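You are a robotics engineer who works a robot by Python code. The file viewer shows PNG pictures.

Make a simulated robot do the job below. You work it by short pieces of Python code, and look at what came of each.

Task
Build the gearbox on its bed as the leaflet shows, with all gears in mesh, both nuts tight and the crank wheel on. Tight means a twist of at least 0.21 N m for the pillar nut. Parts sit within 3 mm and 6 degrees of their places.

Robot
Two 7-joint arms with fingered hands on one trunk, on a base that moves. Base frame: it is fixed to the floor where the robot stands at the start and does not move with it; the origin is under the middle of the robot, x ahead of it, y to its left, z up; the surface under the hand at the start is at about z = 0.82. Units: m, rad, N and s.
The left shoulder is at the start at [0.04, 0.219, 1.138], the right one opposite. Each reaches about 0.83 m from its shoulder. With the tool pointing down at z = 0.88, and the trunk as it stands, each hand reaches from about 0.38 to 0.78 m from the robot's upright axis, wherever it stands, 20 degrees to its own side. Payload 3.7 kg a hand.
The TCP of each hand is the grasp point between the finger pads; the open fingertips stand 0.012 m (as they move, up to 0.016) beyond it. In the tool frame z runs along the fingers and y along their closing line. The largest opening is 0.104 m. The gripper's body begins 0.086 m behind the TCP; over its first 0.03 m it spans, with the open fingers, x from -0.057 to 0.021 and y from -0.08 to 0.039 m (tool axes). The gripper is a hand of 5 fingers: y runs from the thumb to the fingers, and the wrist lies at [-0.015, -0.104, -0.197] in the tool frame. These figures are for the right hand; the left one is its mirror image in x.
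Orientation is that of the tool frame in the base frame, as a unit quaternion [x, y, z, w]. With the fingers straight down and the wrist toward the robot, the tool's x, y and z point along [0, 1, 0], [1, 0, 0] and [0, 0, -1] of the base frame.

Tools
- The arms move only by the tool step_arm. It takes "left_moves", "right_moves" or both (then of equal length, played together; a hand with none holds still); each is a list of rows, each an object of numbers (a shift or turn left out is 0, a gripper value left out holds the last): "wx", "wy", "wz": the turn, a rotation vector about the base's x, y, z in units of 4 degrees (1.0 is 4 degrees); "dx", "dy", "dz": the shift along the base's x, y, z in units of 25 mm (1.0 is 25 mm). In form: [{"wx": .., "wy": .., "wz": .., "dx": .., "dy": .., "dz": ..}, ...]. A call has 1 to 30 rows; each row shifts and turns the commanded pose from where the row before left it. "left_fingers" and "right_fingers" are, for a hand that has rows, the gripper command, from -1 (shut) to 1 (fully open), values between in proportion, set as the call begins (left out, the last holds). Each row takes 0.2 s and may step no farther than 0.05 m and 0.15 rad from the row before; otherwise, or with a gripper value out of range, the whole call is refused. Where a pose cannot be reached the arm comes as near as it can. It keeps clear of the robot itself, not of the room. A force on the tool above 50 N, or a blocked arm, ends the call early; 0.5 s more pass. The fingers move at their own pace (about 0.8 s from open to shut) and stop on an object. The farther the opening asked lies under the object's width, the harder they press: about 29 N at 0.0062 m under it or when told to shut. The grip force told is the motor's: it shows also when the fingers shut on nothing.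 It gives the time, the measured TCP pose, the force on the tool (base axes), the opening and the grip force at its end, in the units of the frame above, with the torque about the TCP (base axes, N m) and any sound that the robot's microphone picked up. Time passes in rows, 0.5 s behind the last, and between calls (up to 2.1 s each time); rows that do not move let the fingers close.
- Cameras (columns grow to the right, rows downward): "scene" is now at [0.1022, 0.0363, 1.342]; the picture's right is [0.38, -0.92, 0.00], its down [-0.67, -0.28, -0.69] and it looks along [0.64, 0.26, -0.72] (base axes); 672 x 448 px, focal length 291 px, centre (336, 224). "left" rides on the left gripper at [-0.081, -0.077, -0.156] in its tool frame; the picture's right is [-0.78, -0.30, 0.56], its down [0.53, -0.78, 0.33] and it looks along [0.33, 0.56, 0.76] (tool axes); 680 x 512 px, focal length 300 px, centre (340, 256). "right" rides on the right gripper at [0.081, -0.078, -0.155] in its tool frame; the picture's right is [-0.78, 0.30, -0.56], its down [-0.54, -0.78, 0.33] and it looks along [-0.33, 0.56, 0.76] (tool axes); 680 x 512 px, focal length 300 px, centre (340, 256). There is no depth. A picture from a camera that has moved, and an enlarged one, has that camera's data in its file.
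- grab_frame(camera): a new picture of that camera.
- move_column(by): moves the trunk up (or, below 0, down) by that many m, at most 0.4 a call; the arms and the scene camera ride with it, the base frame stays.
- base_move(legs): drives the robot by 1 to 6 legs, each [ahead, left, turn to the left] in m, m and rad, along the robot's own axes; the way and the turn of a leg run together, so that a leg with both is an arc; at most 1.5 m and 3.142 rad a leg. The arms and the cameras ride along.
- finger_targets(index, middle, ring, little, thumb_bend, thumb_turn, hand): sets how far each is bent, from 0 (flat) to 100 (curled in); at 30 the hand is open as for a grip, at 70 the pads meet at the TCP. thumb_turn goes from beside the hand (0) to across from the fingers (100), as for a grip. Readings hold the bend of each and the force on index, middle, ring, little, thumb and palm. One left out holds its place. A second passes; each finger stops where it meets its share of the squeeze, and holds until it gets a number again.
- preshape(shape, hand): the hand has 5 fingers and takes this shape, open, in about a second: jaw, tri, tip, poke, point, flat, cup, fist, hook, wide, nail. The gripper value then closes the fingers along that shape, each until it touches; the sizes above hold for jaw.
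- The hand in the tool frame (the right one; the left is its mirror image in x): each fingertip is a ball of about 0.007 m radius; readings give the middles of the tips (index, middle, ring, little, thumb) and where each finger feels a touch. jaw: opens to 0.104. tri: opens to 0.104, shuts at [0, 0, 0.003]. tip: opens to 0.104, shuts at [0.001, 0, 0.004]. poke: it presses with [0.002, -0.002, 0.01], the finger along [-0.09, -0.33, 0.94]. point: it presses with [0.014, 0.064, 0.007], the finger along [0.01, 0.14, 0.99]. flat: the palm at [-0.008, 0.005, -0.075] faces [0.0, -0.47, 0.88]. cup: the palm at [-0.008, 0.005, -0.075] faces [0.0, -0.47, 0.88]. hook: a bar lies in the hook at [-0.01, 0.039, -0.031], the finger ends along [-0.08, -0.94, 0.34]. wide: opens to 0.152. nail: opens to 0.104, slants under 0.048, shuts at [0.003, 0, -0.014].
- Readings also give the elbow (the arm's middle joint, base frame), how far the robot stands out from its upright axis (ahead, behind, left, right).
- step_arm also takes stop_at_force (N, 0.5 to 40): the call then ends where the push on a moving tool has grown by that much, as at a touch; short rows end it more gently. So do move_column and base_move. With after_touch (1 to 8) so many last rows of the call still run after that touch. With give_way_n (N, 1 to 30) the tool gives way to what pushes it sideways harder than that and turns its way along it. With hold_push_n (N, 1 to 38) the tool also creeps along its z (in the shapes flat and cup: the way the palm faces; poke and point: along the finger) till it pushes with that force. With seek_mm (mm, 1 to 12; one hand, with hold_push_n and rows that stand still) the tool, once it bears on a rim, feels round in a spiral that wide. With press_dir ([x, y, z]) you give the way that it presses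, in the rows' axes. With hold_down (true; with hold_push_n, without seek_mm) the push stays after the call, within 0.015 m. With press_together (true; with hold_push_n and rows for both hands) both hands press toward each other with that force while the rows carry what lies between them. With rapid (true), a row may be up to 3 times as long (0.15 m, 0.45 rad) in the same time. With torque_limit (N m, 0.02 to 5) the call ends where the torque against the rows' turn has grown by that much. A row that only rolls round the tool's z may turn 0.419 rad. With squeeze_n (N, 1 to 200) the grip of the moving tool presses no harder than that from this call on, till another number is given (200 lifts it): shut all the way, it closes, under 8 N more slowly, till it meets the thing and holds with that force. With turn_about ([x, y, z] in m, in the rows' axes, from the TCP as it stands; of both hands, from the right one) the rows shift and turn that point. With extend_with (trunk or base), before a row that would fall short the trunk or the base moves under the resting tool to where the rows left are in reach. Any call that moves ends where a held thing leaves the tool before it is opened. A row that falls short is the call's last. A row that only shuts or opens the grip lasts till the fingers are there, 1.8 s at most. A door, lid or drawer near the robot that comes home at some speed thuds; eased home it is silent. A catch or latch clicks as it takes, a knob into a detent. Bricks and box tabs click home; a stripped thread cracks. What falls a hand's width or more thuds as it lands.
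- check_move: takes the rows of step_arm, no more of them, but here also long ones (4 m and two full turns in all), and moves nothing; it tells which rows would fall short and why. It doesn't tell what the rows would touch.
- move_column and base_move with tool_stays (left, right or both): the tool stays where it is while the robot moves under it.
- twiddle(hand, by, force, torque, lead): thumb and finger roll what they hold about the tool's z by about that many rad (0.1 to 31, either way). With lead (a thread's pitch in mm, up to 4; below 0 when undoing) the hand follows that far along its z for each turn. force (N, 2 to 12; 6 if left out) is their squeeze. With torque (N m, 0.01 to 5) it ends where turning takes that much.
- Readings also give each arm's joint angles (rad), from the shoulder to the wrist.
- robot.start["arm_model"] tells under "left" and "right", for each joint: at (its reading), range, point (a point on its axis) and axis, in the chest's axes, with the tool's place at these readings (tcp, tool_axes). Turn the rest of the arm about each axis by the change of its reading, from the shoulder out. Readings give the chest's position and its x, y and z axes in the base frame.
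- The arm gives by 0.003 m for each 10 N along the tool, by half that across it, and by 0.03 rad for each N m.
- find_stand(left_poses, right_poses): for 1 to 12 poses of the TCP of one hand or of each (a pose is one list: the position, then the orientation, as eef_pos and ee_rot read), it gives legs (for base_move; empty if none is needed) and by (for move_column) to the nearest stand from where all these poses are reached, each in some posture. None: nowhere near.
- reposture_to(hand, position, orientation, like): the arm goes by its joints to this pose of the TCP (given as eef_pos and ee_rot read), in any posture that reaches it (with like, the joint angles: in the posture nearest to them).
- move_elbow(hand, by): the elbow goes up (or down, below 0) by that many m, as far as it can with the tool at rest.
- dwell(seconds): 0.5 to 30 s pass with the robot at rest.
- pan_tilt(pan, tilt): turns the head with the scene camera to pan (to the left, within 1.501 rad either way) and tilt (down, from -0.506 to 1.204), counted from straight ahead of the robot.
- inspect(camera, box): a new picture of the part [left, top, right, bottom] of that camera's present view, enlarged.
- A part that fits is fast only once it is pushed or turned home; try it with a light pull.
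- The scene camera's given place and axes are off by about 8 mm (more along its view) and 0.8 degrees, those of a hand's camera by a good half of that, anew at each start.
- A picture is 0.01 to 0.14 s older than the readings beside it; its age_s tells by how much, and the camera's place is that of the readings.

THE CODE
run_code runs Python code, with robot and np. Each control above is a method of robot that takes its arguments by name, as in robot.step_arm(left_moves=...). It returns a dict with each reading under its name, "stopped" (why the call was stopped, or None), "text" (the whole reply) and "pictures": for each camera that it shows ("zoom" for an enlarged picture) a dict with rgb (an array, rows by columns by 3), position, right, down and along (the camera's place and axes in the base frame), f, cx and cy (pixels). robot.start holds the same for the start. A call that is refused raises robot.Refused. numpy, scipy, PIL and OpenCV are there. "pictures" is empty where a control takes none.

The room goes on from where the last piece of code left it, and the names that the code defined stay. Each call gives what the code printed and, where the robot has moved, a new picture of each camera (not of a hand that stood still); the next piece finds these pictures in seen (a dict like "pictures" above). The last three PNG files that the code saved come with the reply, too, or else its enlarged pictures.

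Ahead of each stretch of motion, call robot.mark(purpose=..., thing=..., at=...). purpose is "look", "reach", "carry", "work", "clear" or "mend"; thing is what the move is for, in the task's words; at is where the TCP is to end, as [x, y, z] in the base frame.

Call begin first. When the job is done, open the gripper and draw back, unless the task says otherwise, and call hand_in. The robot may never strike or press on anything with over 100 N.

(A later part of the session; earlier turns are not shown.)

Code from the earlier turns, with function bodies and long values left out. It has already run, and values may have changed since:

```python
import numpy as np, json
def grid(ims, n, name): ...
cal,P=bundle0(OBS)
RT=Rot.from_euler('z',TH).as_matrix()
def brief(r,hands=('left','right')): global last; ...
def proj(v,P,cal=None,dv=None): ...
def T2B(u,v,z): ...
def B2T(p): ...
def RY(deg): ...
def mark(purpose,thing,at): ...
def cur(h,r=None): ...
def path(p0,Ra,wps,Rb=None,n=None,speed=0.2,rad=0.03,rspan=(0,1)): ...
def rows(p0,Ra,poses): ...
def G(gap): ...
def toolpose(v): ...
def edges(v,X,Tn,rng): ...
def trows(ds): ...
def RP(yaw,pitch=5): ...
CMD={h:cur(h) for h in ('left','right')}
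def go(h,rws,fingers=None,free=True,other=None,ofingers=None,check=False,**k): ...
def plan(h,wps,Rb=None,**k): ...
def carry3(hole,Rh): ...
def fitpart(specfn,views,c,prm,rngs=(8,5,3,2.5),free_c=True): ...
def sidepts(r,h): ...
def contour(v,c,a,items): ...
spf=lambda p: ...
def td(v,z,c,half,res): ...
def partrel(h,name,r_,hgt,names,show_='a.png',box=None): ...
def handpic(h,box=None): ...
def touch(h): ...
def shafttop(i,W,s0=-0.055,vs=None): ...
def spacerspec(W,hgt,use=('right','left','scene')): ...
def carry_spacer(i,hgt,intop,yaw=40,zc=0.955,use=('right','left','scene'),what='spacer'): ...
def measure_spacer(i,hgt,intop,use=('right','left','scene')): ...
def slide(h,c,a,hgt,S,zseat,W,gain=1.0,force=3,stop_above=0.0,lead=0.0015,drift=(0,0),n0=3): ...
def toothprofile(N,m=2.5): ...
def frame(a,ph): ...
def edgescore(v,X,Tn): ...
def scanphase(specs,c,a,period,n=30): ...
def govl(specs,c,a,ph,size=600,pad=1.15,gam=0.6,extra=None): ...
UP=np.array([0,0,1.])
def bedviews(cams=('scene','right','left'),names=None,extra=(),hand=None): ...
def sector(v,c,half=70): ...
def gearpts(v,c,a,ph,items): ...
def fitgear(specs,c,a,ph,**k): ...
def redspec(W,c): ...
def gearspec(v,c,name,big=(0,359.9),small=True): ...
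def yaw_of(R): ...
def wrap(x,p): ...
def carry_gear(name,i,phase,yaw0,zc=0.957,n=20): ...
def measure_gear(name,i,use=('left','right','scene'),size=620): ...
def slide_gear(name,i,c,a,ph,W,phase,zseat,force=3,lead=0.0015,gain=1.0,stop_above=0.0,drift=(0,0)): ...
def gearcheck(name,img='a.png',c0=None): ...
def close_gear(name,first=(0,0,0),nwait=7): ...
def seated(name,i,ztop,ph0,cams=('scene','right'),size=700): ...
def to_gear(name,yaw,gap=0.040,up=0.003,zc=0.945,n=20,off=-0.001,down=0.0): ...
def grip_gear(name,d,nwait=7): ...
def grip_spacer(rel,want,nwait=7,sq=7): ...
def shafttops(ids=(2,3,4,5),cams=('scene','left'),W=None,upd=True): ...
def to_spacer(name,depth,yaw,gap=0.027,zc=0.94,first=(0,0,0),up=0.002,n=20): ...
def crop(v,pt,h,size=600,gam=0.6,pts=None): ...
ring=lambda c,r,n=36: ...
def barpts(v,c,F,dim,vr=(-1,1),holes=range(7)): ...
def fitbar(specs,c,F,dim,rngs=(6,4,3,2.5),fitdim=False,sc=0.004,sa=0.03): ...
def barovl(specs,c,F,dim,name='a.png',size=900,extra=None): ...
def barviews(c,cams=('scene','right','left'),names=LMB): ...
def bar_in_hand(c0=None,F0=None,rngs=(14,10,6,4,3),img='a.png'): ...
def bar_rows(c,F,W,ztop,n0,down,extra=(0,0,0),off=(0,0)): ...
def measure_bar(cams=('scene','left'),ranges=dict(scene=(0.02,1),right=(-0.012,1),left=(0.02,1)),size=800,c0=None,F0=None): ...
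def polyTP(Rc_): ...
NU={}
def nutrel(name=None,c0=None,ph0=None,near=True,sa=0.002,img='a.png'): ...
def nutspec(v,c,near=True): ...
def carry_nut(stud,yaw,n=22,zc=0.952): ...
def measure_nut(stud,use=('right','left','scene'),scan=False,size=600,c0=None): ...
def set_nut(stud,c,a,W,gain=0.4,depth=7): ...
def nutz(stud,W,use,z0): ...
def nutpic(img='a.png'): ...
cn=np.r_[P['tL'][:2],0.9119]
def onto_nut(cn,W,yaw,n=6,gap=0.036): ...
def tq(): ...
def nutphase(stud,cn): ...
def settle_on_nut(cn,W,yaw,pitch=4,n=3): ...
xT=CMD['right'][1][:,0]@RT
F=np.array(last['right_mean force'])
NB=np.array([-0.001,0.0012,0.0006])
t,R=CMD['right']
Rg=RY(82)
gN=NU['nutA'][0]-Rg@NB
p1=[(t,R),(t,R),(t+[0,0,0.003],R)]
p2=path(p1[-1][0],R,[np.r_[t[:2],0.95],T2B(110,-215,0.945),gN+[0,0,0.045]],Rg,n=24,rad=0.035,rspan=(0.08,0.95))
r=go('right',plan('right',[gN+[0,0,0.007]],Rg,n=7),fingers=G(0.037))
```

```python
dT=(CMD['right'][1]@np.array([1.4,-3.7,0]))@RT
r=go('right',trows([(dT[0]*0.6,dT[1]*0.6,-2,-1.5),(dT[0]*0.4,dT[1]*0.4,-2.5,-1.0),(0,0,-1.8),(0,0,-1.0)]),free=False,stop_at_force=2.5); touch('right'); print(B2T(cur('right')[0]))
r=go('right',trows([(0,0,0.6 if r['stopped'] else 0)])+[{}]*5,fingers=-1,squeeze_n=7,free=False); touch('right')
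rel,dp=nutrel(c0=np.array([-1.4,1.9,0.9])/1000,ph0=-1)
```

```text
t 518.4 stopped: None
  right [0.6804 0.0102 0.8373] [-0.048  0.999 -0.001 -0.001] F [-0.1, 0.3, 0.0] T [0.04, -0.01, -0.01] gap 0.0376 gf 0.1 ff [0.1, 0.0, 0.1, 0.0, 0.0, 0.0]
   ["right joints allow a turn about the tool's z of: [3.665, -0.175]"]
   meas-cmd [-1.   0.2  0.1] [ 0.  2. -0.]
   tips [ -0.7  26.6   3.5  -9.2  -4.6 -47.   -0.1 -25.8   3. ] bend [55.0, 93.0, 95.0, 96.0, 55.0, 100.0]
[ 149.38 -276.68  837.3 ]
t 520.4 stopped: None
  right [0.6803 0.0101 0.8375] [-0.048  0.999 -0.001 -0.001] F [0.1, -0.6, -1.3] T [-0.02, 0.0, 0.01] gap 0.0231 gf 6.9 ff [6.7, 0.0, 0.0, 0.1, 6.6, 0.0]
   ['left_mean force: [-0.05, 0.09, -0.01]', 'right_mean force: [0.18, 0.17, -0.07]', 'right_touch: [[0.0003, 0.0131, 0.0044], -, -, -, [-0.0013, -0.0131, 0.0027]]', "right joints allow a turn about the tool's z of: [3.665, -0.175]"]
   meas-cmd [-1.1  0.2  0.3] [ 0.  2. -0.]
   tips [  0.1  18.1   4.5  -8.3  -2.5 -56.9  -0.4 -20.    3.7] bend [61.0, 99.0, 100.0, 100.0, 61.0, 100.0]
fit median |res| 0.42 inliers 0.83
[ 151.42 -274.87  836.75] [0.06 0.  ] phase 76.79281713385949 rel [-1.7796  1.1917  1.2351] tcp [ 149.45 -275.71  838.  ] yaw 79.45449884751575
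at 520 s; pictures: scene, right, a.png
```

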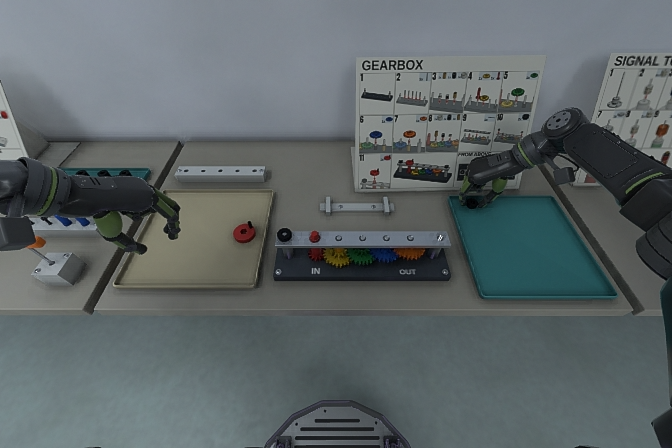

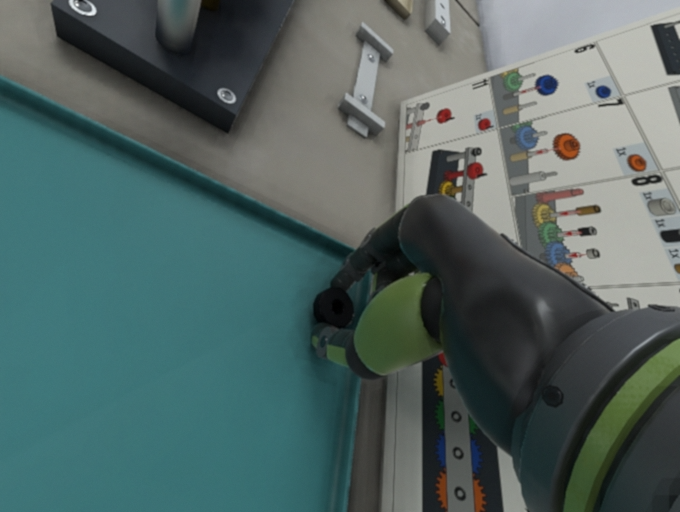

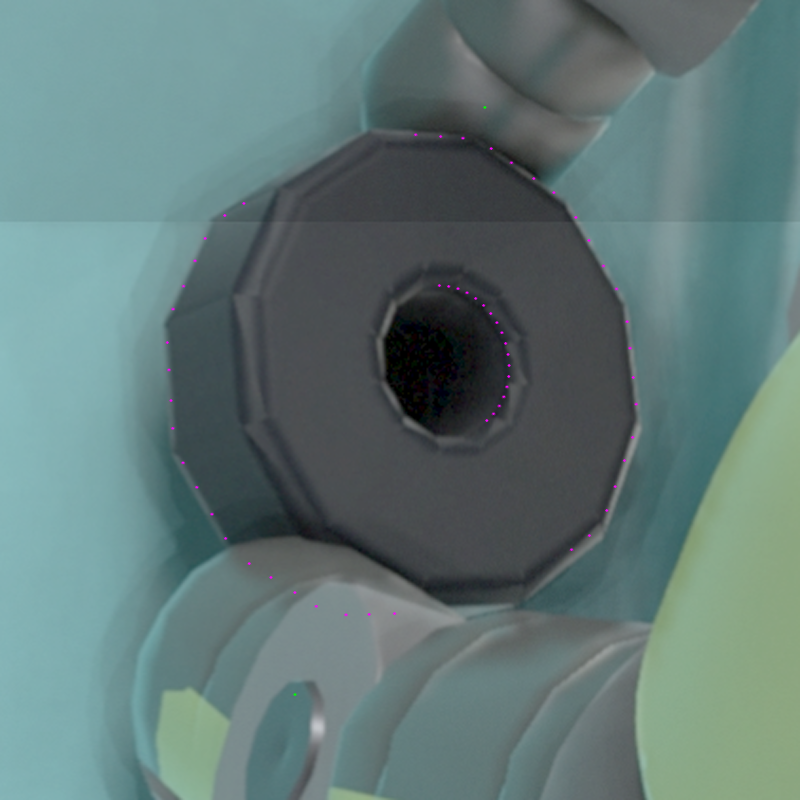

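```python
NI=np.array([-1.2,0.4,-0.3])/1000; dp=-2.7
carry_nut('tR',48,n=16,zc=0.948)
c,a,ph,W=measure_nut('tR',use=('right','scene'))
```

```text
t 524.5 stopped: None
  right [0.5019 0.0918 0.9288] [0.224 0.975 0.    0.001] F [-0.7, 0.1, 0.1] T [0.01, -0.01, 0.0] gap 0.0231 gf 7.0 ff [6.6, 0.1, 0.0, 0.0, 6.7, 0.0]
   ['right_touch: [[-0.0006, 0.014, 0.0033], -, -, -, [-0.0006, -0.0145, 0.003]]', "right joints allow a turn about the tool's z of: [2.618, -3.142]"]
   meas-cmd [ 1.8 -1.2 -0.9] [-1. -2.  0.]
   tips [  0.1  18.1   4.5  -7.8  -1.8 -58.5  -0.4 -20.    3.7] bend [61.0, 100.0, 100.0, 100.0, 61.0, 100.0]
scene dv [ 0.2 -0.   0.2  0.   0.1  0. ] {'sfl': 0.0, 'sfr': 0.1, 'OUT': 0.0, 'IN': 0.1}
right dv [-0.1  0.6  0.5 -1.  -1.2 -0. ] {'sfl': 0.1, 'sfr': 0.7, 'OUT': 1.8, 'IN': 0.5}
left dv [-0.3 -0.1  0.3  0.2 -0.6  0. ] {'sfl': 0.3, 'IN': 0.2}
fit median |res| 0.48 inliers 0.91
top [   1.78 -149.08  929.44] bottom [   1.8  -148.64  914.35] lean [-0.07 -1.66] phase 45.93214421512581 stud [  -0.11 -148.12  909.87] inhand [-1.981   0.8607  1.1574] yaw 47.98782687557821
at 524 s; pictures: scene, right, a.png
```

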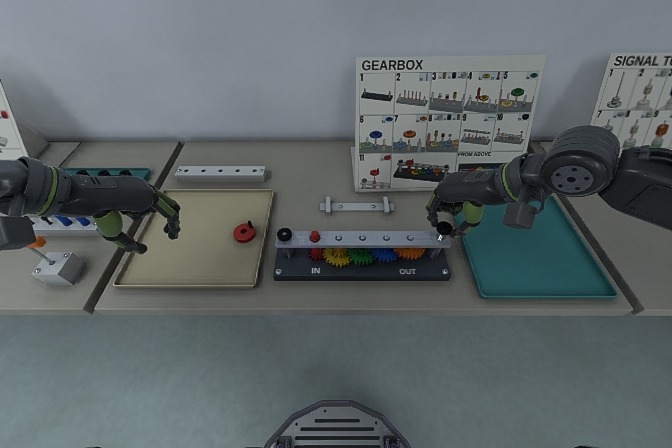

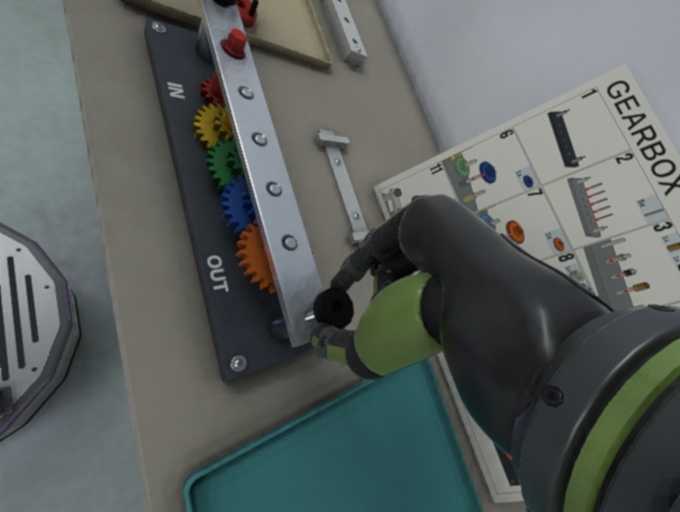

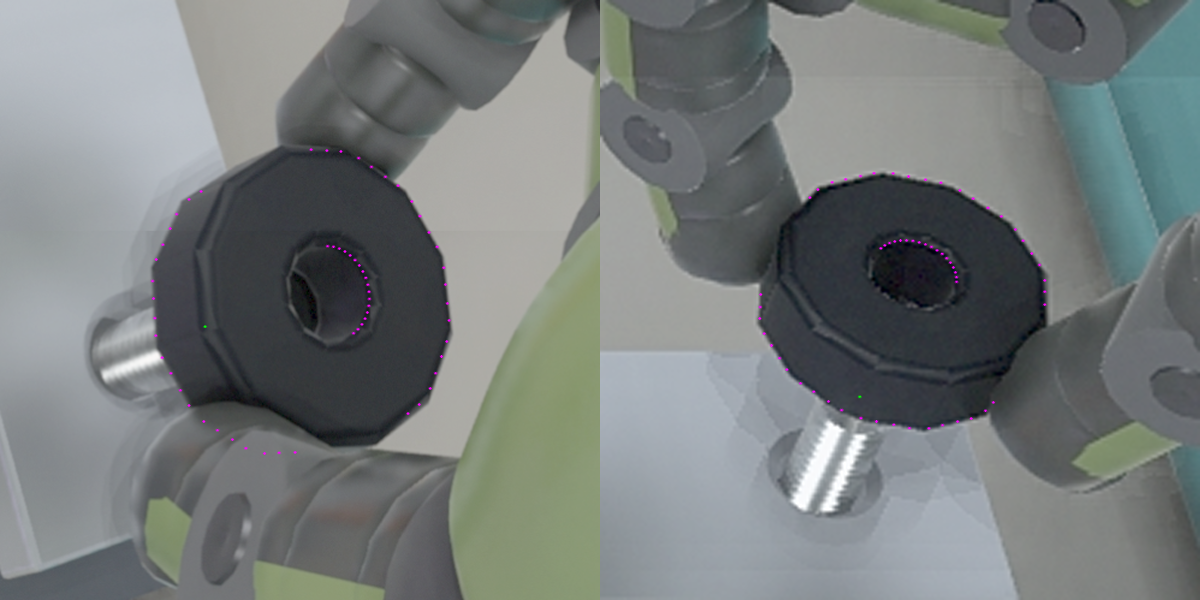

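```python
CURSTUD='tR'
c2=c+RT@np.array([-0.45,0.2,0.7])/1000
r=set_nut('tR',c2,UP,W,gain=0,depth=9)
c,a,ph,W=measure_nut('tR',use=('right','scene')); tq()
```

```text
t 526.8 stopped: None
  right [0.4984 0.093  0.9178] [0.224 0.975 0.    0.001] F [1.0, -1.6, 1.0] T [-0.03, 0.06, -0.01] gap 0.0232 gf 6.3 ff [6.3, 0.1, 0.0, 0.0, 6.7, 0.0]
   ['right_touch: [[0.0003, 0.0143, 0.0044], -, -, -, [-0.0008, -0.0132, 0.0027]]', "right joints allow a turn about the tool's z of: [2.793, -3.316]"]
   meas-cmd [-0.5  0.7  2.2] [-1. -1.  0.]
   tips [  0.3  17.9   4.2  -7.8  -1.8 -58.5  -0.4 -20.    3.7] bend [61.0, 100.0, 100.0, 100.0, 61.0, 100.0]
[  -2.53 -146.66  917.8 ]
scene dv [ 0.2 -0.   0.2  0.   0.1 -0. ] {'sfl': 0.0, 'sfr': 0.1, 'OUT': 0.1, 'IN': 0.1}
right dv [-0.6 -0.   1.   0.  -2.1  0.2] {'sfl': 0.2, 'sfr': 0.9, 'OUT': 1.7, 'IN': 0.7}
left dv [-0.3 -0.1  0.3  0.3 -0.6 -0. ] {'sfl': 0.3, 'IN': 0.2}
fit median |res| 0.15 inliers 0.94
top [   0.45 -148.49  916.95] bottom [   0.2  -148.29  901.85] lean [ 0.93 -0.78] phase 46.003306393577994 stud [  -0.11 -148.12  909.87] inhand [-2.8154  1.0498  0.6009] yaw 47.99135629310139
   yaw 48.0 F [ 0.5171 -1.8146  1.    ] T [-0.0122  0.066  -0.01  ] ff [6.3, 0.1, 0.0, 0.0, 6.7, 0.0]
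at 527 s; pictures: scene, right, a.png
```

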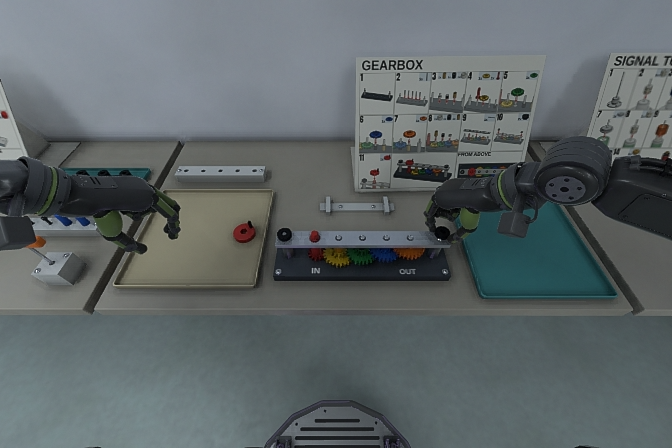

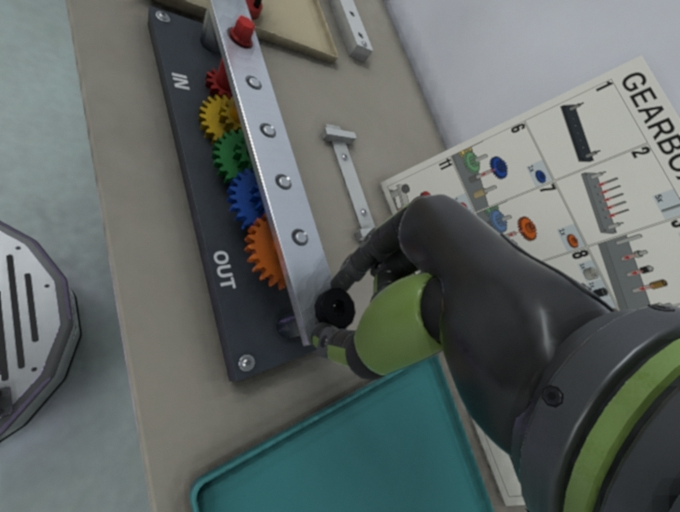

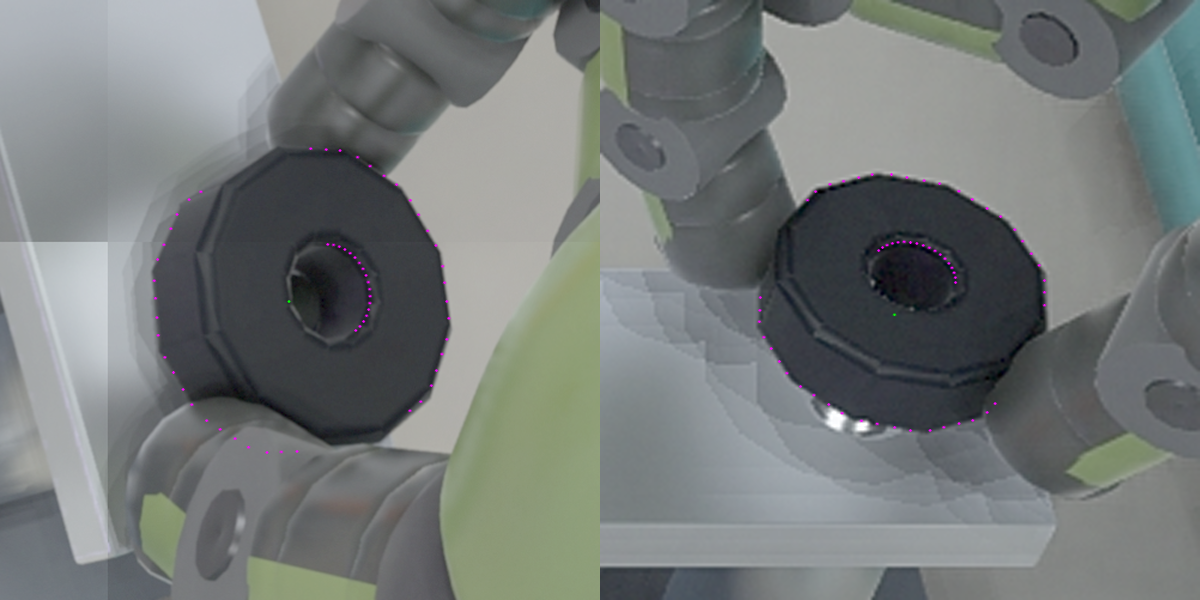

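```python
mark('work','pillar nut (screw down on the right stud)',np.r_[P['tR'][:2],0.9125])
r=go('right',trows([(0.3,-0.8,0,-4),(0,0,0,-8),(0,0,0,-8),(0,0,0,-8),(0,0,0,-7),(0,0,0,-3)]),free=False,hold_push_n=1.5); touch('right'); print(B2T(cur('right')[0])); tq()
rel,dp=nutrel(c0=np.array([-1.8,1.2,1.0])/1000,ph0=-3)
```

```text
t 528.4 stopped: None
  right [0.4988 0.093  0.9175] [0.529 0.849 0.003 0.   ] F [0.9, 1.6, 0.3] T [0.04, 0.0, 0.03] gap 0.0231 gf 6.9 ff [7.3, 0.0, 0.0, 0.1, 5.8, 0.0]
   ['right_touch: [[-0.001, 0.0144, 0.0038], -, -, -, [-0.001, -0.0132, 0.0017]]', "right joints allow a turn about the tool's z of: [1.92, -3.84]"]
   tips [  0.5  18.6   3.6  -7.8  -1.8 -58.5   0.2 -18.7   2.7] bend [60.0, 100.0, 100.0, 100.0, 61.0, 100.0]
[  -2.14 -146.77  917.5 ]
   yaw 10.0 F [1.3084 1.2877 0.3   ] T [ 0.0384 -0.0111  0.03  ] ff [7.3, 0.0, 0.0, 0.1, 5.8, 0.0]
fit median |res| 0.39 inliers 0.90
[   1.01 -147.93  916.99] [ 0.01 -0.01] phase 9.383426927082235 rel [-2.3355  1.981   0.6827] tcp [  -1.34 -145.97  917.66] yaw 9.920192175354211
at 528 s; pictures: scene, right, a.png
```

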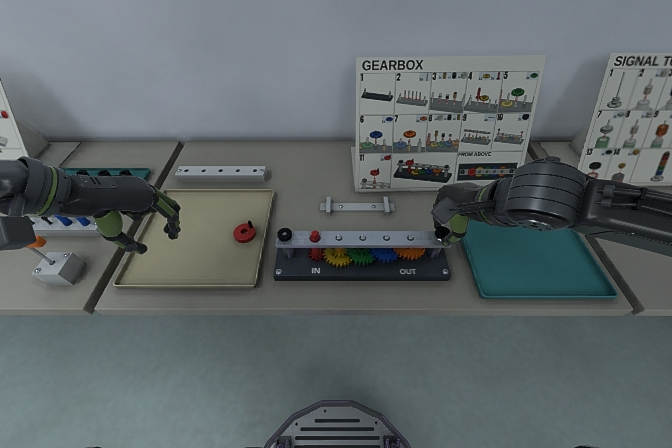

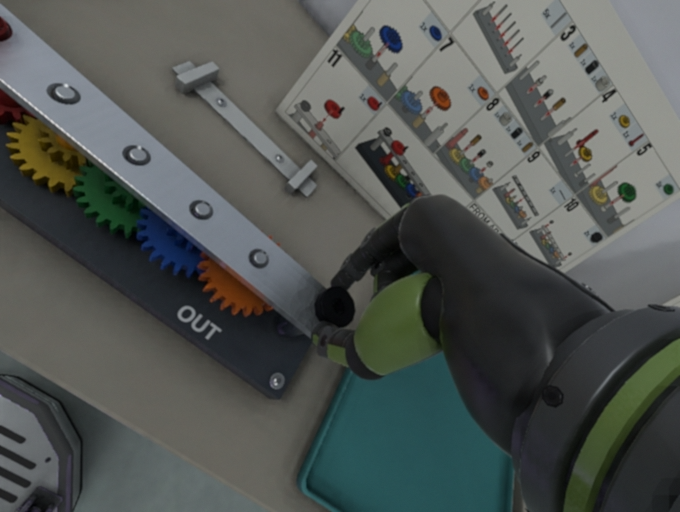

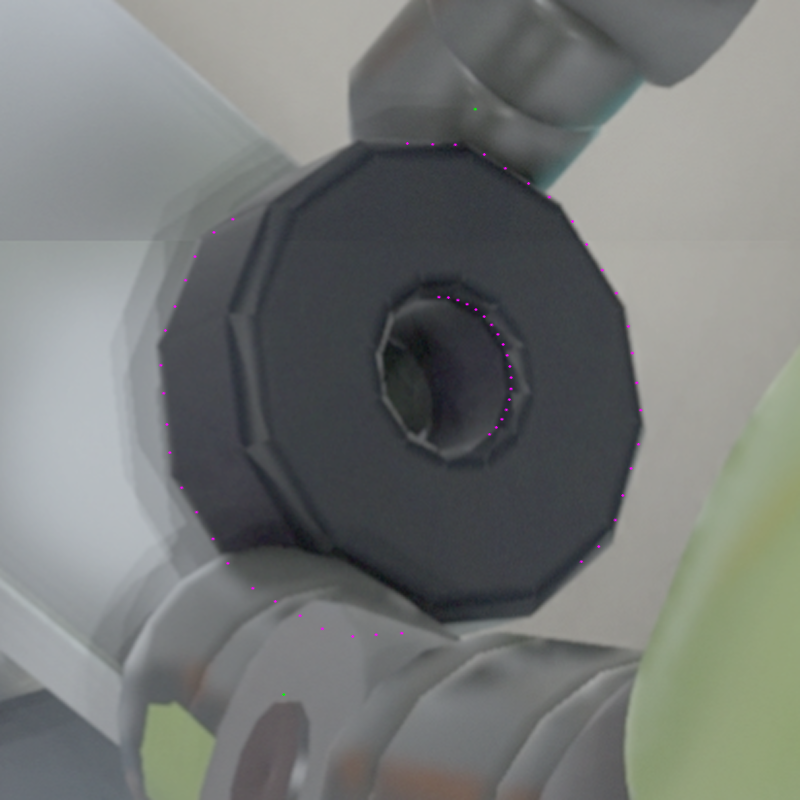

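```python
r=robot.twiddle(hand='right',by=18,force=6,torque=0.08,lead=1.25); brief(r,['right']); touch('right'); CMD['right']=cur('right'); print(B2T(cur('right')[0]),yaw_of(cur('right')[1]))
c,a,ph,W=measure_nut('tR',use=('right','scene'),scan=True,c0=np.r_[P['tR'][:2],0.9133]); nutz('tR',W,('right',),0.9135); tcp,Rv=toolpose(W['right']); print(Rv.T@(np.r_[P['tR'][:2],c[2]]-tcp)*1000)
```

```text
t 578.0 stopped: None
  right [0.4988 0.0926 0.9132] [ 0.528  0.849  0.001 -0.001] F [0.0, 0.2, -0.1] T [-0.01, 0.01, 0.02] gap 0.0322 gf 0.1 ff [0.0, 0.0, 0.0, 0.0, 0.1, 0.0]
   ['fingers rolled: 17.959', 'strokes: 25']
   tips [  4.9  22.3   4.1  -8.4  -2.7 -51.9  -4.7 -21.6   3.4] bend [58.0, 96.0, 98.0, 99.0, 59.0, 100.0]
[  -2.25 -147.16  913.2 ] 10.14502227381268
scene dv [ 0.2 -0.   0.2  0.   0.1  0. ] {'sfl': 0.1, 'sfr': 0.1, 'OUT': 0.0, 'IN': 0.0}
right dv [-0.4  0.1  0.4 -0.1 -0.6 -0.4] {'sfr': 0.4, 'OUT': 0.5}
left dv [-0.3 -0.1  0.3  0.2 -0.6  0. ] {'sfl': 0.3, 'IN': 0.2}
fit median |res| 0.41 inliers 0.96
top [   0.29 -148.61  912.06] bottom [   0.05 -148.46  896.96] lean [ 0.9  -0.57] phase 18.14384582229074 stud [  -0.11 -148.12  909.87] inhand [-2.3087  2.3646  1.5859] yaw 9.993701782385056
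nut top on the stud axis: z 913.1 phase 18
[-1.7587  2.0507  1.5857]
at 578 s; pictures: scene, right, a.png
```

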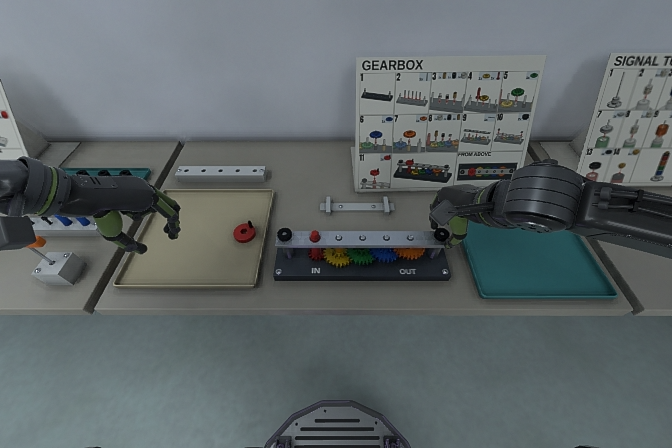

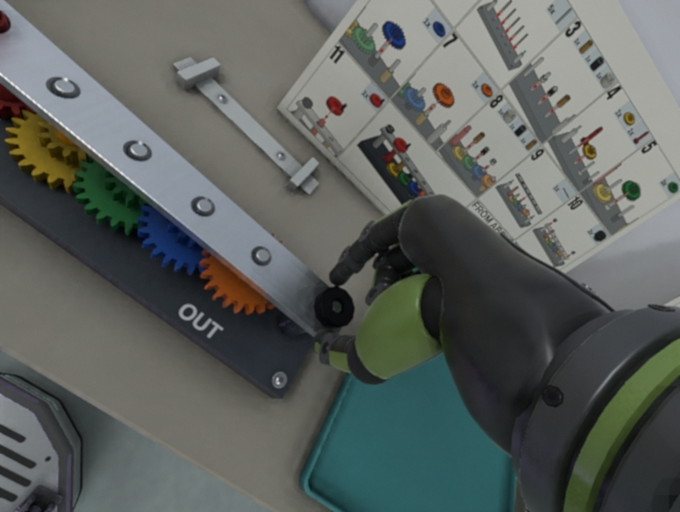

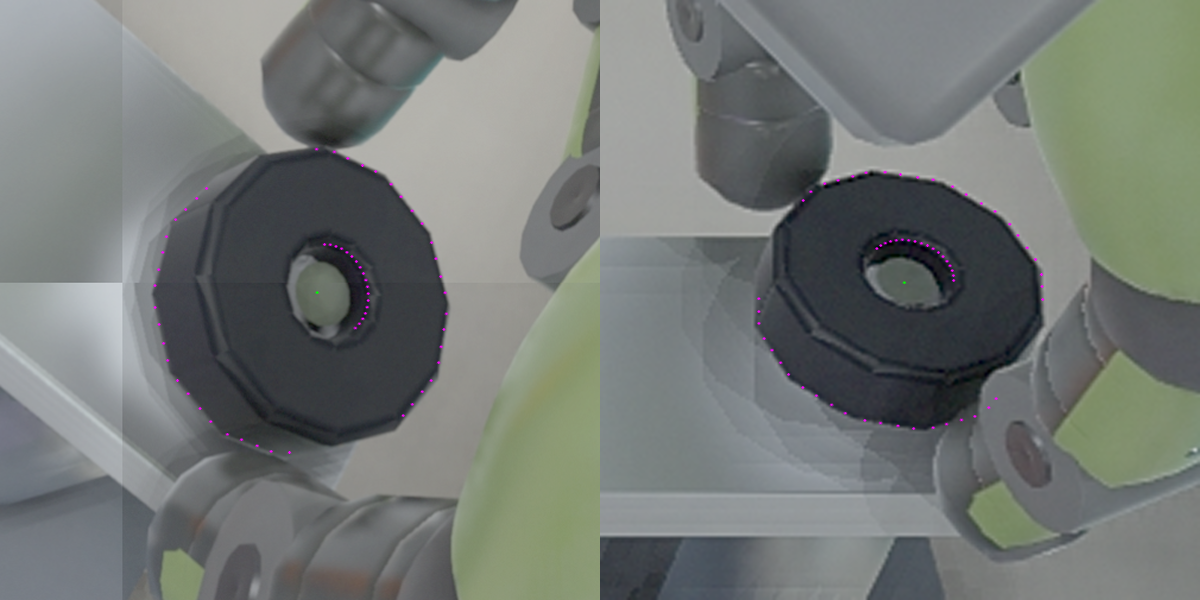

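```python
r=robot.twiddle(hand='right',by=9,force=6,torque=0.08,lead=1.0); brief(r,['right']); touch('right'); CMD['right']=cur('right'); print(B2T(cur('right')[0]),yaw_of(cur('right')[1]))
cn=np.r_[P['tR'][:2],0.9119]
c,a,ph,W=measure_nut('tR',use=('right','scene'),scan=True,c0=cn); nutz('tR',W,('right','scene'),0.9125); tcp,Rv=toolpose(W['right']); print(Rv.T@(cn-tcp)*1000)
```

```text
t 583.0 stopped: the twist at the wrist rose to the torque asked for
  right [0.4989 0.0925 0.9132] [0.529 0.849 0.001 0.   ] F [-0.5, 0.7, -0.1] T [-0.01, -0.01, 0.0] gap 0.0357 gf 0.2 ff [0.0, 0.1, 0.0, 0.0, 0.0, 0.0]
   ['left_mean force: [-0.06, 0.05, 0.14]', 'right_mean force: [0.19, 0.16, 0.06]', 'fingers rolled: 0.628', 'strokes: 1']
   tips [  0.6  24.1   4.5  -8.3  -2.3 -49.3   0.9 -24.3   2.5] bend [56.0, 95.0, 97.0, 98.0, 56.0, 100.0]
[  -2.18 -147.28  913.2 ] 10.047744349807855
scene dv [ 0.2 -0.   0.2 -0.   0.1  0. ] {'sfl': 0.1, 'sfr': 0.1, 'OUT': 0.0, 'IN': 0.1}
right dv [-0.4  0.1  0.3 -0.1 -0.7 -0.4] {'sfr': 0.4, 'OUT': 0.5}
left dv [-0.3 -0.2  0.2  0.3 -0.5  0. ] {'sfl': 0.3, 'IN': 0.2}
fit median |res| 0.49 inliers 0.83
top [   0.29 -148.51  912.12] bottom [  -0.07 -148.46  897.02] lean [ 1.4  -0.19] phase 7.142073909433907 stud [  -0.11 -148.12  909.87] inhand [-2.1078  2.4029  1.5423] yaw 9.984478656718032
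nut top on the stud axis: z 912.8 phase 24
[-1.6522  2.0678  1.7587]
at 583 s; pictures: scene, right, a.png
```

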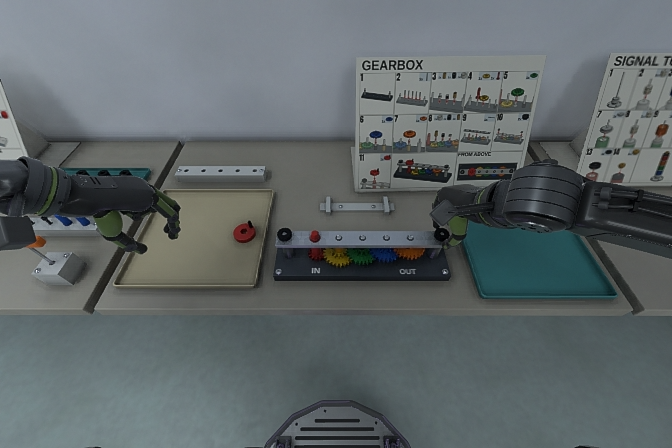

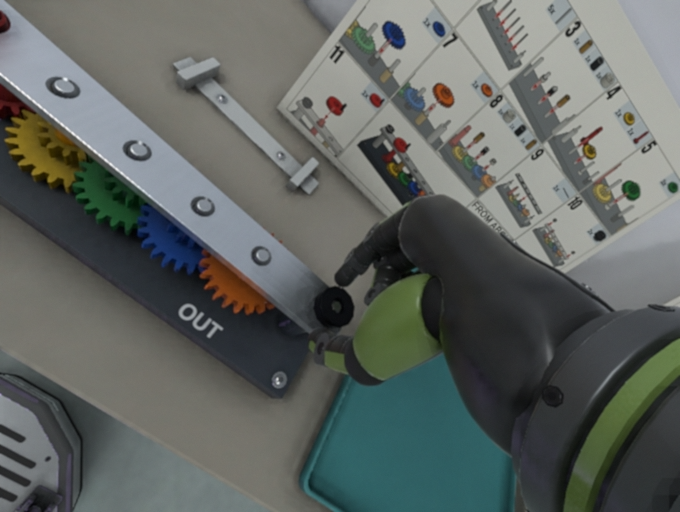

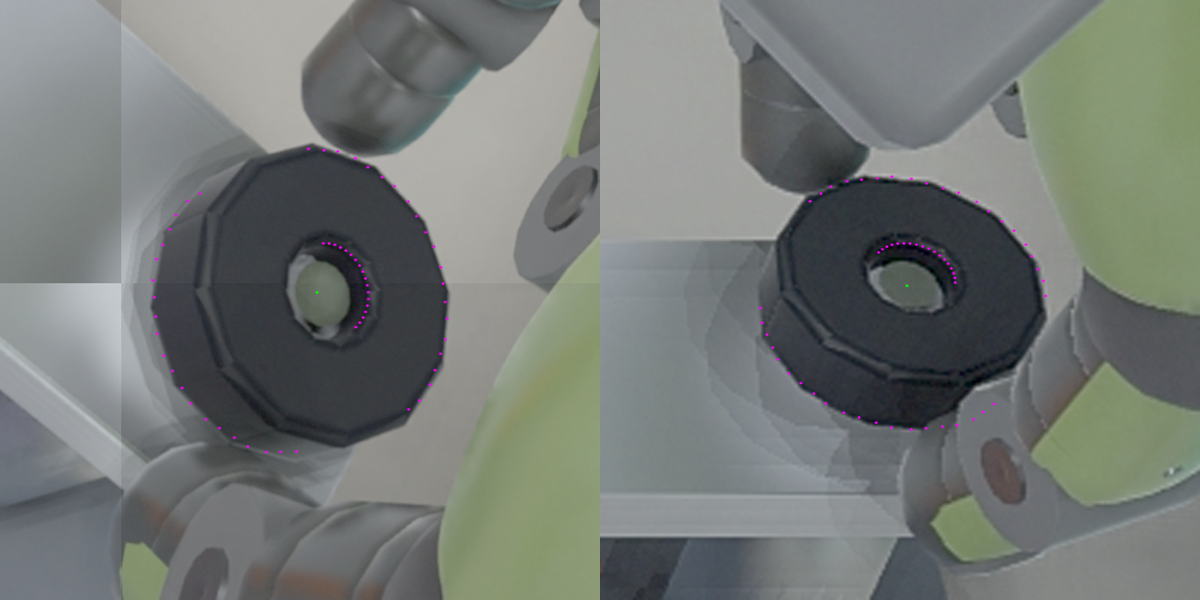

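```python
mark('reach','pillar nut (three-finger grip to tighten the right one)',cn)
t,R=CMD['right']; Rg=RP(21,4); hov=t+[0,0,0.030]
r=go('right',plan('right',[hov],Rg,n=6,rspan=(0.3,1)))
r=robot.preshape(shape='tri',hand='right'); brief(r,['right'])
def nutfit(stud,cn,use=('right','scene')):
    c,a,ph,W=measure_nut(stud,use=use,scan=True,c0=cn); best=None
    sp=[(W[k],nutspec(W[k],c)+[('ring',.0042,-0.0008,'far')]) for k in use]
    for p0 in np.radians([0,7.5,15,22.5]):
        c_,a_,ph_=fitgear(sp,c,UP,p0,sa=0.01,rngs=(5,3,2.5),verbose=False)
        e=np.concatenate([((proj(v,gearpts(v,c_,a_,ph_,it)[0])-edges(v,*gearpts(v,c_,a_,ph_,it),4)[0])*edges(v,*gearpts(v,c_,a_,ph_,it),4)[1]).sum(1) for v,it in sp]); s=np.mean(np.minimum(np.abs(e),2))
        if best is None or s<best[0]: best=(s,c_,a_,ph_)
    _,c,a,ph=best; tcp,Rv=toolpose(W['right']); print('best',B2T(c),'phase %.1f'%(np.degrees(ph)%30),'rel',Rv.T@(c-tcp)*1000,'axis rel',Rv.T@(cn-tcp)*1000)
    grid(govl(sp,c,a,ph,size=600,pad=1.9,gam=0.5,extra=[P[stud]]),len(sp),'a.png'); return np.degrees(ph)%30,W
phn,W=nutfit('tR',cn)
```

```text
t 584.6 stopped: None
  right [0.4994 0.0927 0.9421] [0.447 0.894 0.029 0.016] F [0.2, 1.0, 0.8] T [0.01, 0.01, 0.0] gap 0.0357 gf 0.0 ff [0.0, 0.1, 0.1, 0.0, 0.0, 0.1]
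   ["right joints allow a turn about the tool's z of: [1.92, -3.84]"]
   meas-cmd [ 0.5  0.1 -1.1] [-4.  2. -4.]
t 585.5 stopped: None
  right [0.5003 0.0929 0.9409] [0.448 0.893 0.028 0.016] F [-0.1, -0.2, 0.2] T [0.01, 0.03, -0.03] gap 0.095 gf 0.0 ff [0.1, 0.0, 0.0, 0.0, 0.0, 0.0]
   []
scene dv [ 0.2  0.   0.2 -0.   0.1 -0. ] {'sfl': 0.1, 'sfr': 0.1, 'OUT': 0.0, 'IN': 0.1}
right dv [ 1.4  0.5 -0.5 -0.6  0.1  0.8] {'sfr': 0.5, 'OUT': 1.3, 'IN': 0.4}
left dv [-0.3 -0.2  0.3  0.3 -0.6  0. ] {'sfl': 0.3, 'IN': 0.2}
fit median |res| 0.51 inliers 0.92
top [   1.05 -148.9   911.05] bottom [   0.79 -148.88  895.96] lean [ 0.97 -0.08] phase 8.684266546522698 stud [  -0.11 -148.12  909.87] inhand [-3.1492  0.6442 31.8141] yaw 20.699150168983905
best [   1.05 -148.85  911.02] phase 23.3 rel [-3.0987  0.6617 31.848 ] axis rel [-2.0071 -0.1123 30.9174]
at 586 s; pictures: scene, right, a.png
```

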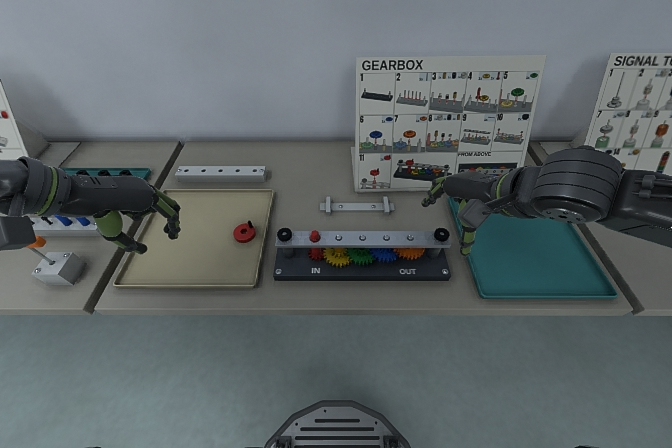

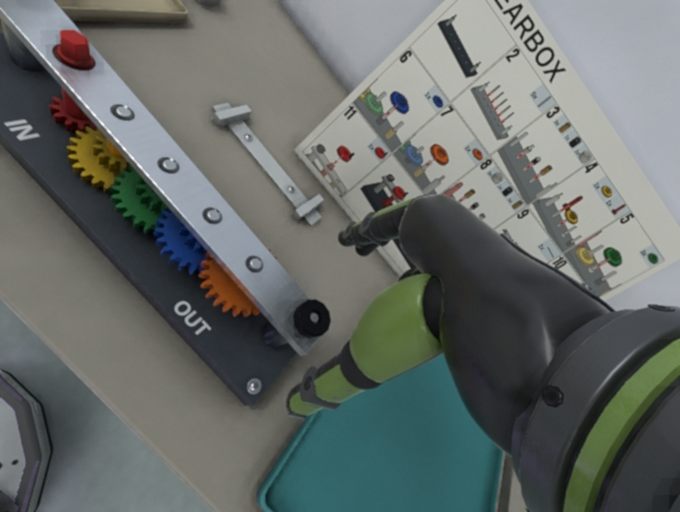

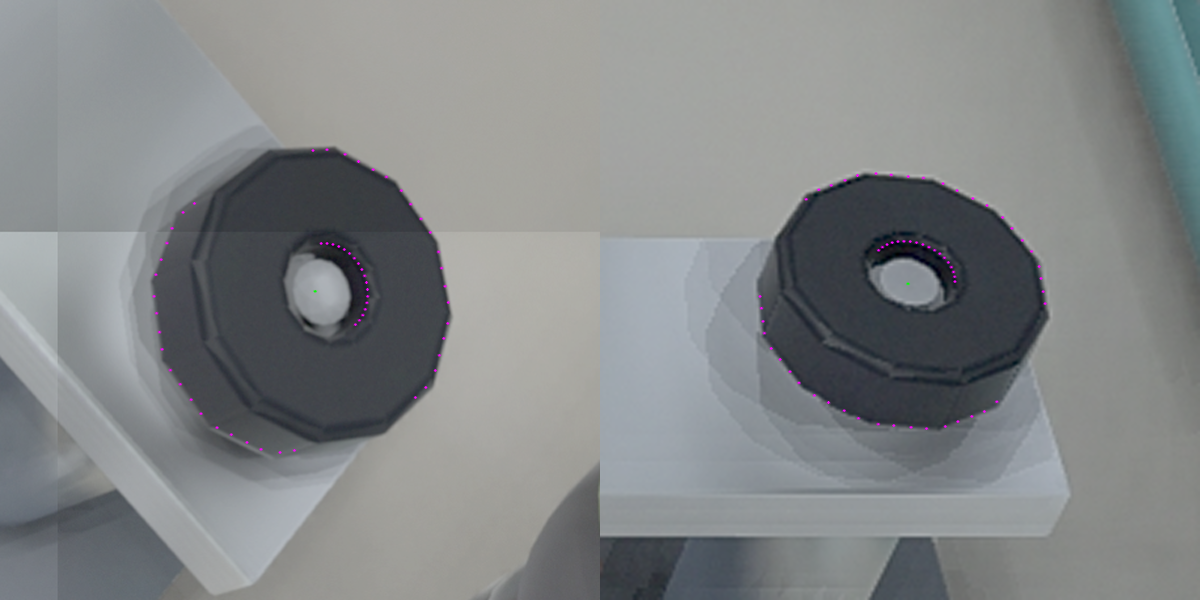

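```python
NT=np.array([-0.0012,0.0012,0.0008])
tcp,Rv=toolpose(W['right']); t,R=cur('right'); Rg=RP(31,4); d=cn-Rg@NT-tcp
r=go('right',rows(t,R,path(t,R,[t+d+[0,0,0.003]],Rg,n=7)),fingers=G(0.039),free=False); touch('right')
phn,W=nutfit('tR',cn)
```

```text
t 587.6 stopped: None
  right [0.4991 0.0904 0.9153] [0.362 0.931 0.035 0.011] F [-0.1, -0.2, 0.8] T [0.0, 0.01, -0.06] gap 0.0404 gf 0.1 ff [0.0, 0.1, 0.1, 0.0, 0.0, 0.0]
   ["right joints allow a turn about the tool's z of: [2.269, -3.491]"]
   meas-cmd [-1.4 -1.2 -0.3] [2. 2. 2.]
   tips [  8.2  26.8   4.   -8.6  26.7   3.5   0.6 -27.4   2.6] bend [55.0, 55.0, 95.0, 96.0, 54.0, 100.0]
scene dv [ 0.2 -0.   0.1  0.   0.1  0. ] {'sfl': 0.0, 'sfr': 0.1, 'OUT': 0.1, 'IN': 0.1}
right dv [ 0.1  0.5  0.5 -0.9 -0.6  0.4] {'sfl': 0.2, 'sfr': 0.4, 'OUT': 1.2, 'IN': 0.5}
left dv [-0.3 -0.1  0.3  0.2 -0.6 -0. ] {'sfl': 0.3, 'IN': 0.3}
fit median |res| 0.38 inliers 0.90
top [   0.61 -148.57  911.68] bottom [   0.44 -148.55  896.58] lean [ 0.65 -0.05] phase 22.877379350225254 stud [  -0.11 -148.12  909.87] inhand [-2.0908  1.7461  5.3094] yaw 31.391831386110493
best [   0.63 -148.58  911.62] phase 21.5 rel [-2.1125  1.7564  5.3633] axis rel [-1.3301  1.3798  5.0635]
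at 588 s; pictures: scene, right, a.png
```

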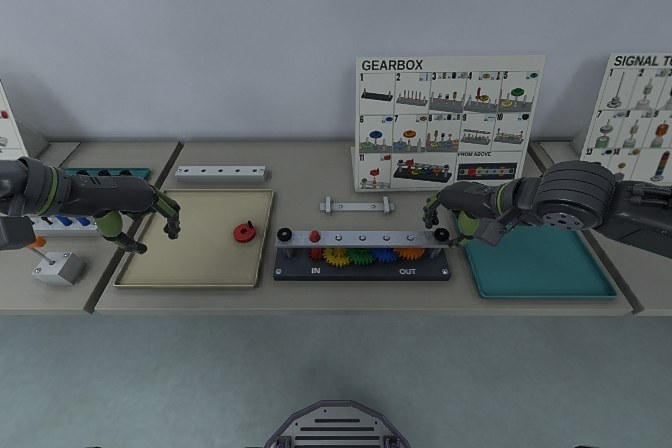

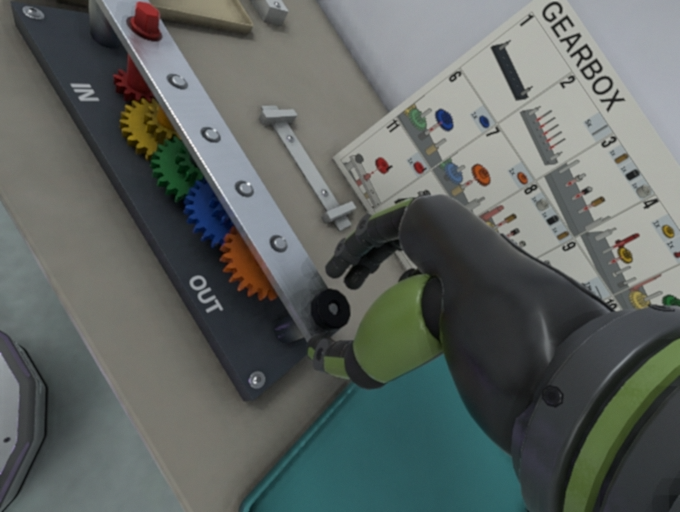

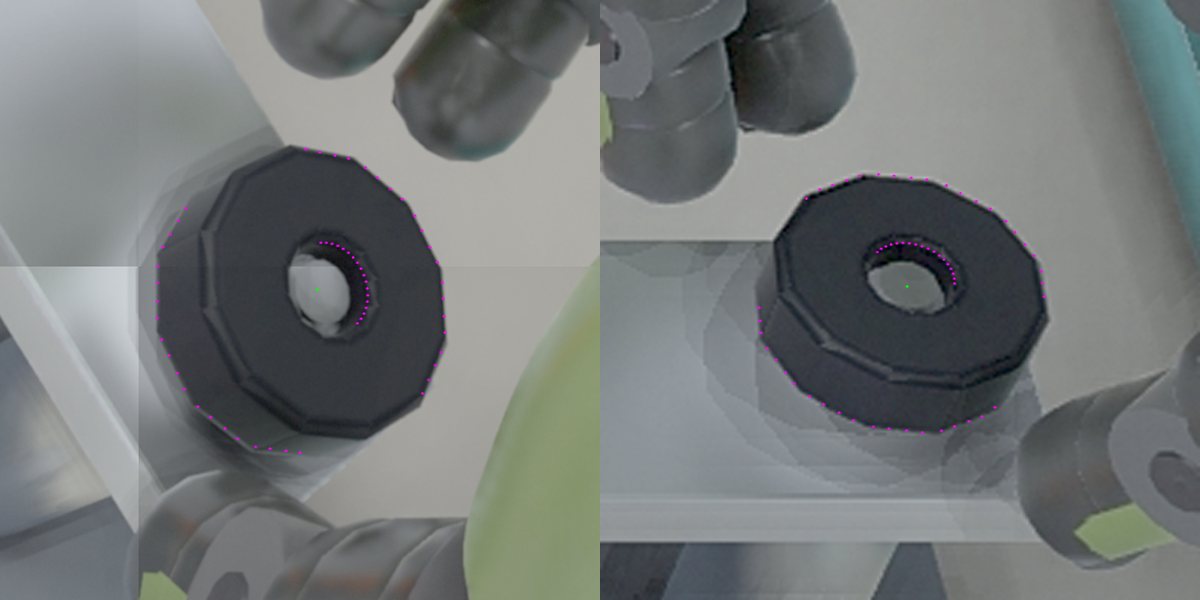

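```python
mark('work','pillar nut (tighten the right one)',cn)
xT=CMD['right'][1][:,0]@RT; yT=CMD['right'][1][:,1]@RT; d=-0.3*xT+0.5*yT
r=go('right',trows([(d[0],d[1],-2.6),(0,0,-2.0)]),free=False,stop_at_force=3); touch('right')
r=go('right',[{}]*4,fingers=-1,squeeze_n=7,free=False); touch('right')
r=go('right',[{}]*3,fingers=-1,squeeze_n=25,free=False); touch('right'); tq()
F=np.array(last['right_mean force'])
if np.linalg.norm(F)<5 and min(last['right_finger forces'][:2])>6:
    r=go('right',trows([(0,-0.1,0,-4.0)]*12),free=False,torque_limit=0.27,stop_at_force=12); touch('right'); tq()
```

```text
t 588.3 stopped: None
  right [0.5013 0.0925 0.9118] [0.362 0.931 0.035 0.01 ] F [0.3, -0.2, -0.5] T [-0.02, 0.02, 0.04] gap 0.0404 gf 0.1 ff [0.0, 0.1, 0.0, 0.0, 0.1, 0.1]
   ["right joints allow a turn about the tool's z of: [2.269, -3.491]"]
   meas-cmd [0.8 0.2 0.8] [3. 3. 2.]
   tips [  8.2  26.8   4.   -8.6  26.7   3.5  -0.2 -28.3   2.7] bend [55.0, 55.0, 95.0, 96.0, 54.0, 100.0]
t 590.4 stopped: None
  right [0.5008 0.0922 0.9121] [0.362 0.931 0.035 0.011] F [-1.4, -0.1, 0.0] T [-0.01, 0.0, -0.02] gap 0.0183 gf 6.9 ff [2.0, 2.3, 0.0, 0.1, 5.3, 0.0]
   ['left_mean force: [-0.02, 0.04, 0.01]', 'right_mean force: [-0.21, 0.07, 0.55]', 'right_touch: [[0.007, 0.01, 0.0035], [-0.0072, 0.0117, 0.0033], -, -, [0.0003, -0.0157, 0.0036]]', "right joints allow a turn about the tool's z of: [2.269, -3.491]"]
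   meas-cmd [0.2 0.1 1.1] [2. 2. 2.]
   tips [  8.2  13.6   3.1  -7.7  14.2   3.2   0.9 -16.8   2.6] bend [65.0, 65.0, 100.0, 100.0, 62.0, 100.0]
t 591.2 stopped: None
  right [0.501  0.0919 0.912 ] [0.362 0.931 0.034 0.011] F [-1.8, -0.5, 0.2] T [-0.02, 0.04, 0.0] gap 0.0154 gf 25.0 ff [9.8, 10.8, 0.0, 0.0, 21.7, 0.1]
   ['left_mean force: [0.06, 0.14, -0.17]', 'right_mean force: [-1.13, -1.1, -0.04]', 'right_touch: [[0.0077, 0.0114, 0.0031], [-0.0079, 0.0113, 0.0022], -, -, [0.001, -0.0143, 0.0016]]', "right joints allow a turn about the tool's z of: [2.269, -3.491]"]
   meas-cmd [ 0.3 -0.3  1. ] [0. 3. 2.]
   tips [  9.1  12.5   2.7 -10.1  12.9   2.1   0.9 -16.    2. ] bend [66.0, 66.0, 100.0, 100.0, 62.0, 100.0]
   yaw 31.4 F [-1.3907 -0.7435 -0.04  ] T [-0.0081  0.044   0.    ] ff [9.8, 10.8, 0.0, 0.0, 21.7, 0.1]
t 593.6 stopped: stopped in row 9 (right hand): the force on the tool changed by as much as was asked; the commanded pose now lies on the row's line, as far along as the tool got
  right [0.511  0.0864 0.9102] [0.591 0.806 0.032 0.025] F [7.6, 0.2, 0.2] T [0.0, -0.05, -0.04] gap 0.0014 gf 24.5 ff [10.5, 0.0, 0.0, 0.0, 0.0, 0.0]
   ['right_touch: [[0.0068, 0.0071, 0.0034], -, -, -, -]', "right joints allow a turn about the tool's z of: [1.571, -4.189]", "stopped in row 9 (right hand): the force on the tool changed by as much as was asked; the commanded pose now lies on the row's line, as far along as the tool got"]
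   tips [ 8.1  7.7  3.8 -9.5  6.   3.8 -8.6  4.1 -2.6] bend [69.0, 70.0, 100.0, 100.0, 72.0, 100.0]
   yaw 1.4 F [ 7.3574 -1.9153  0.2   ] T [-0.0139 -0.048  -0.04  ] ff [10.5, 0.0, 0.0, 0.0, 0.0, 0.0]
at 594 s; pictures: scene, right
```

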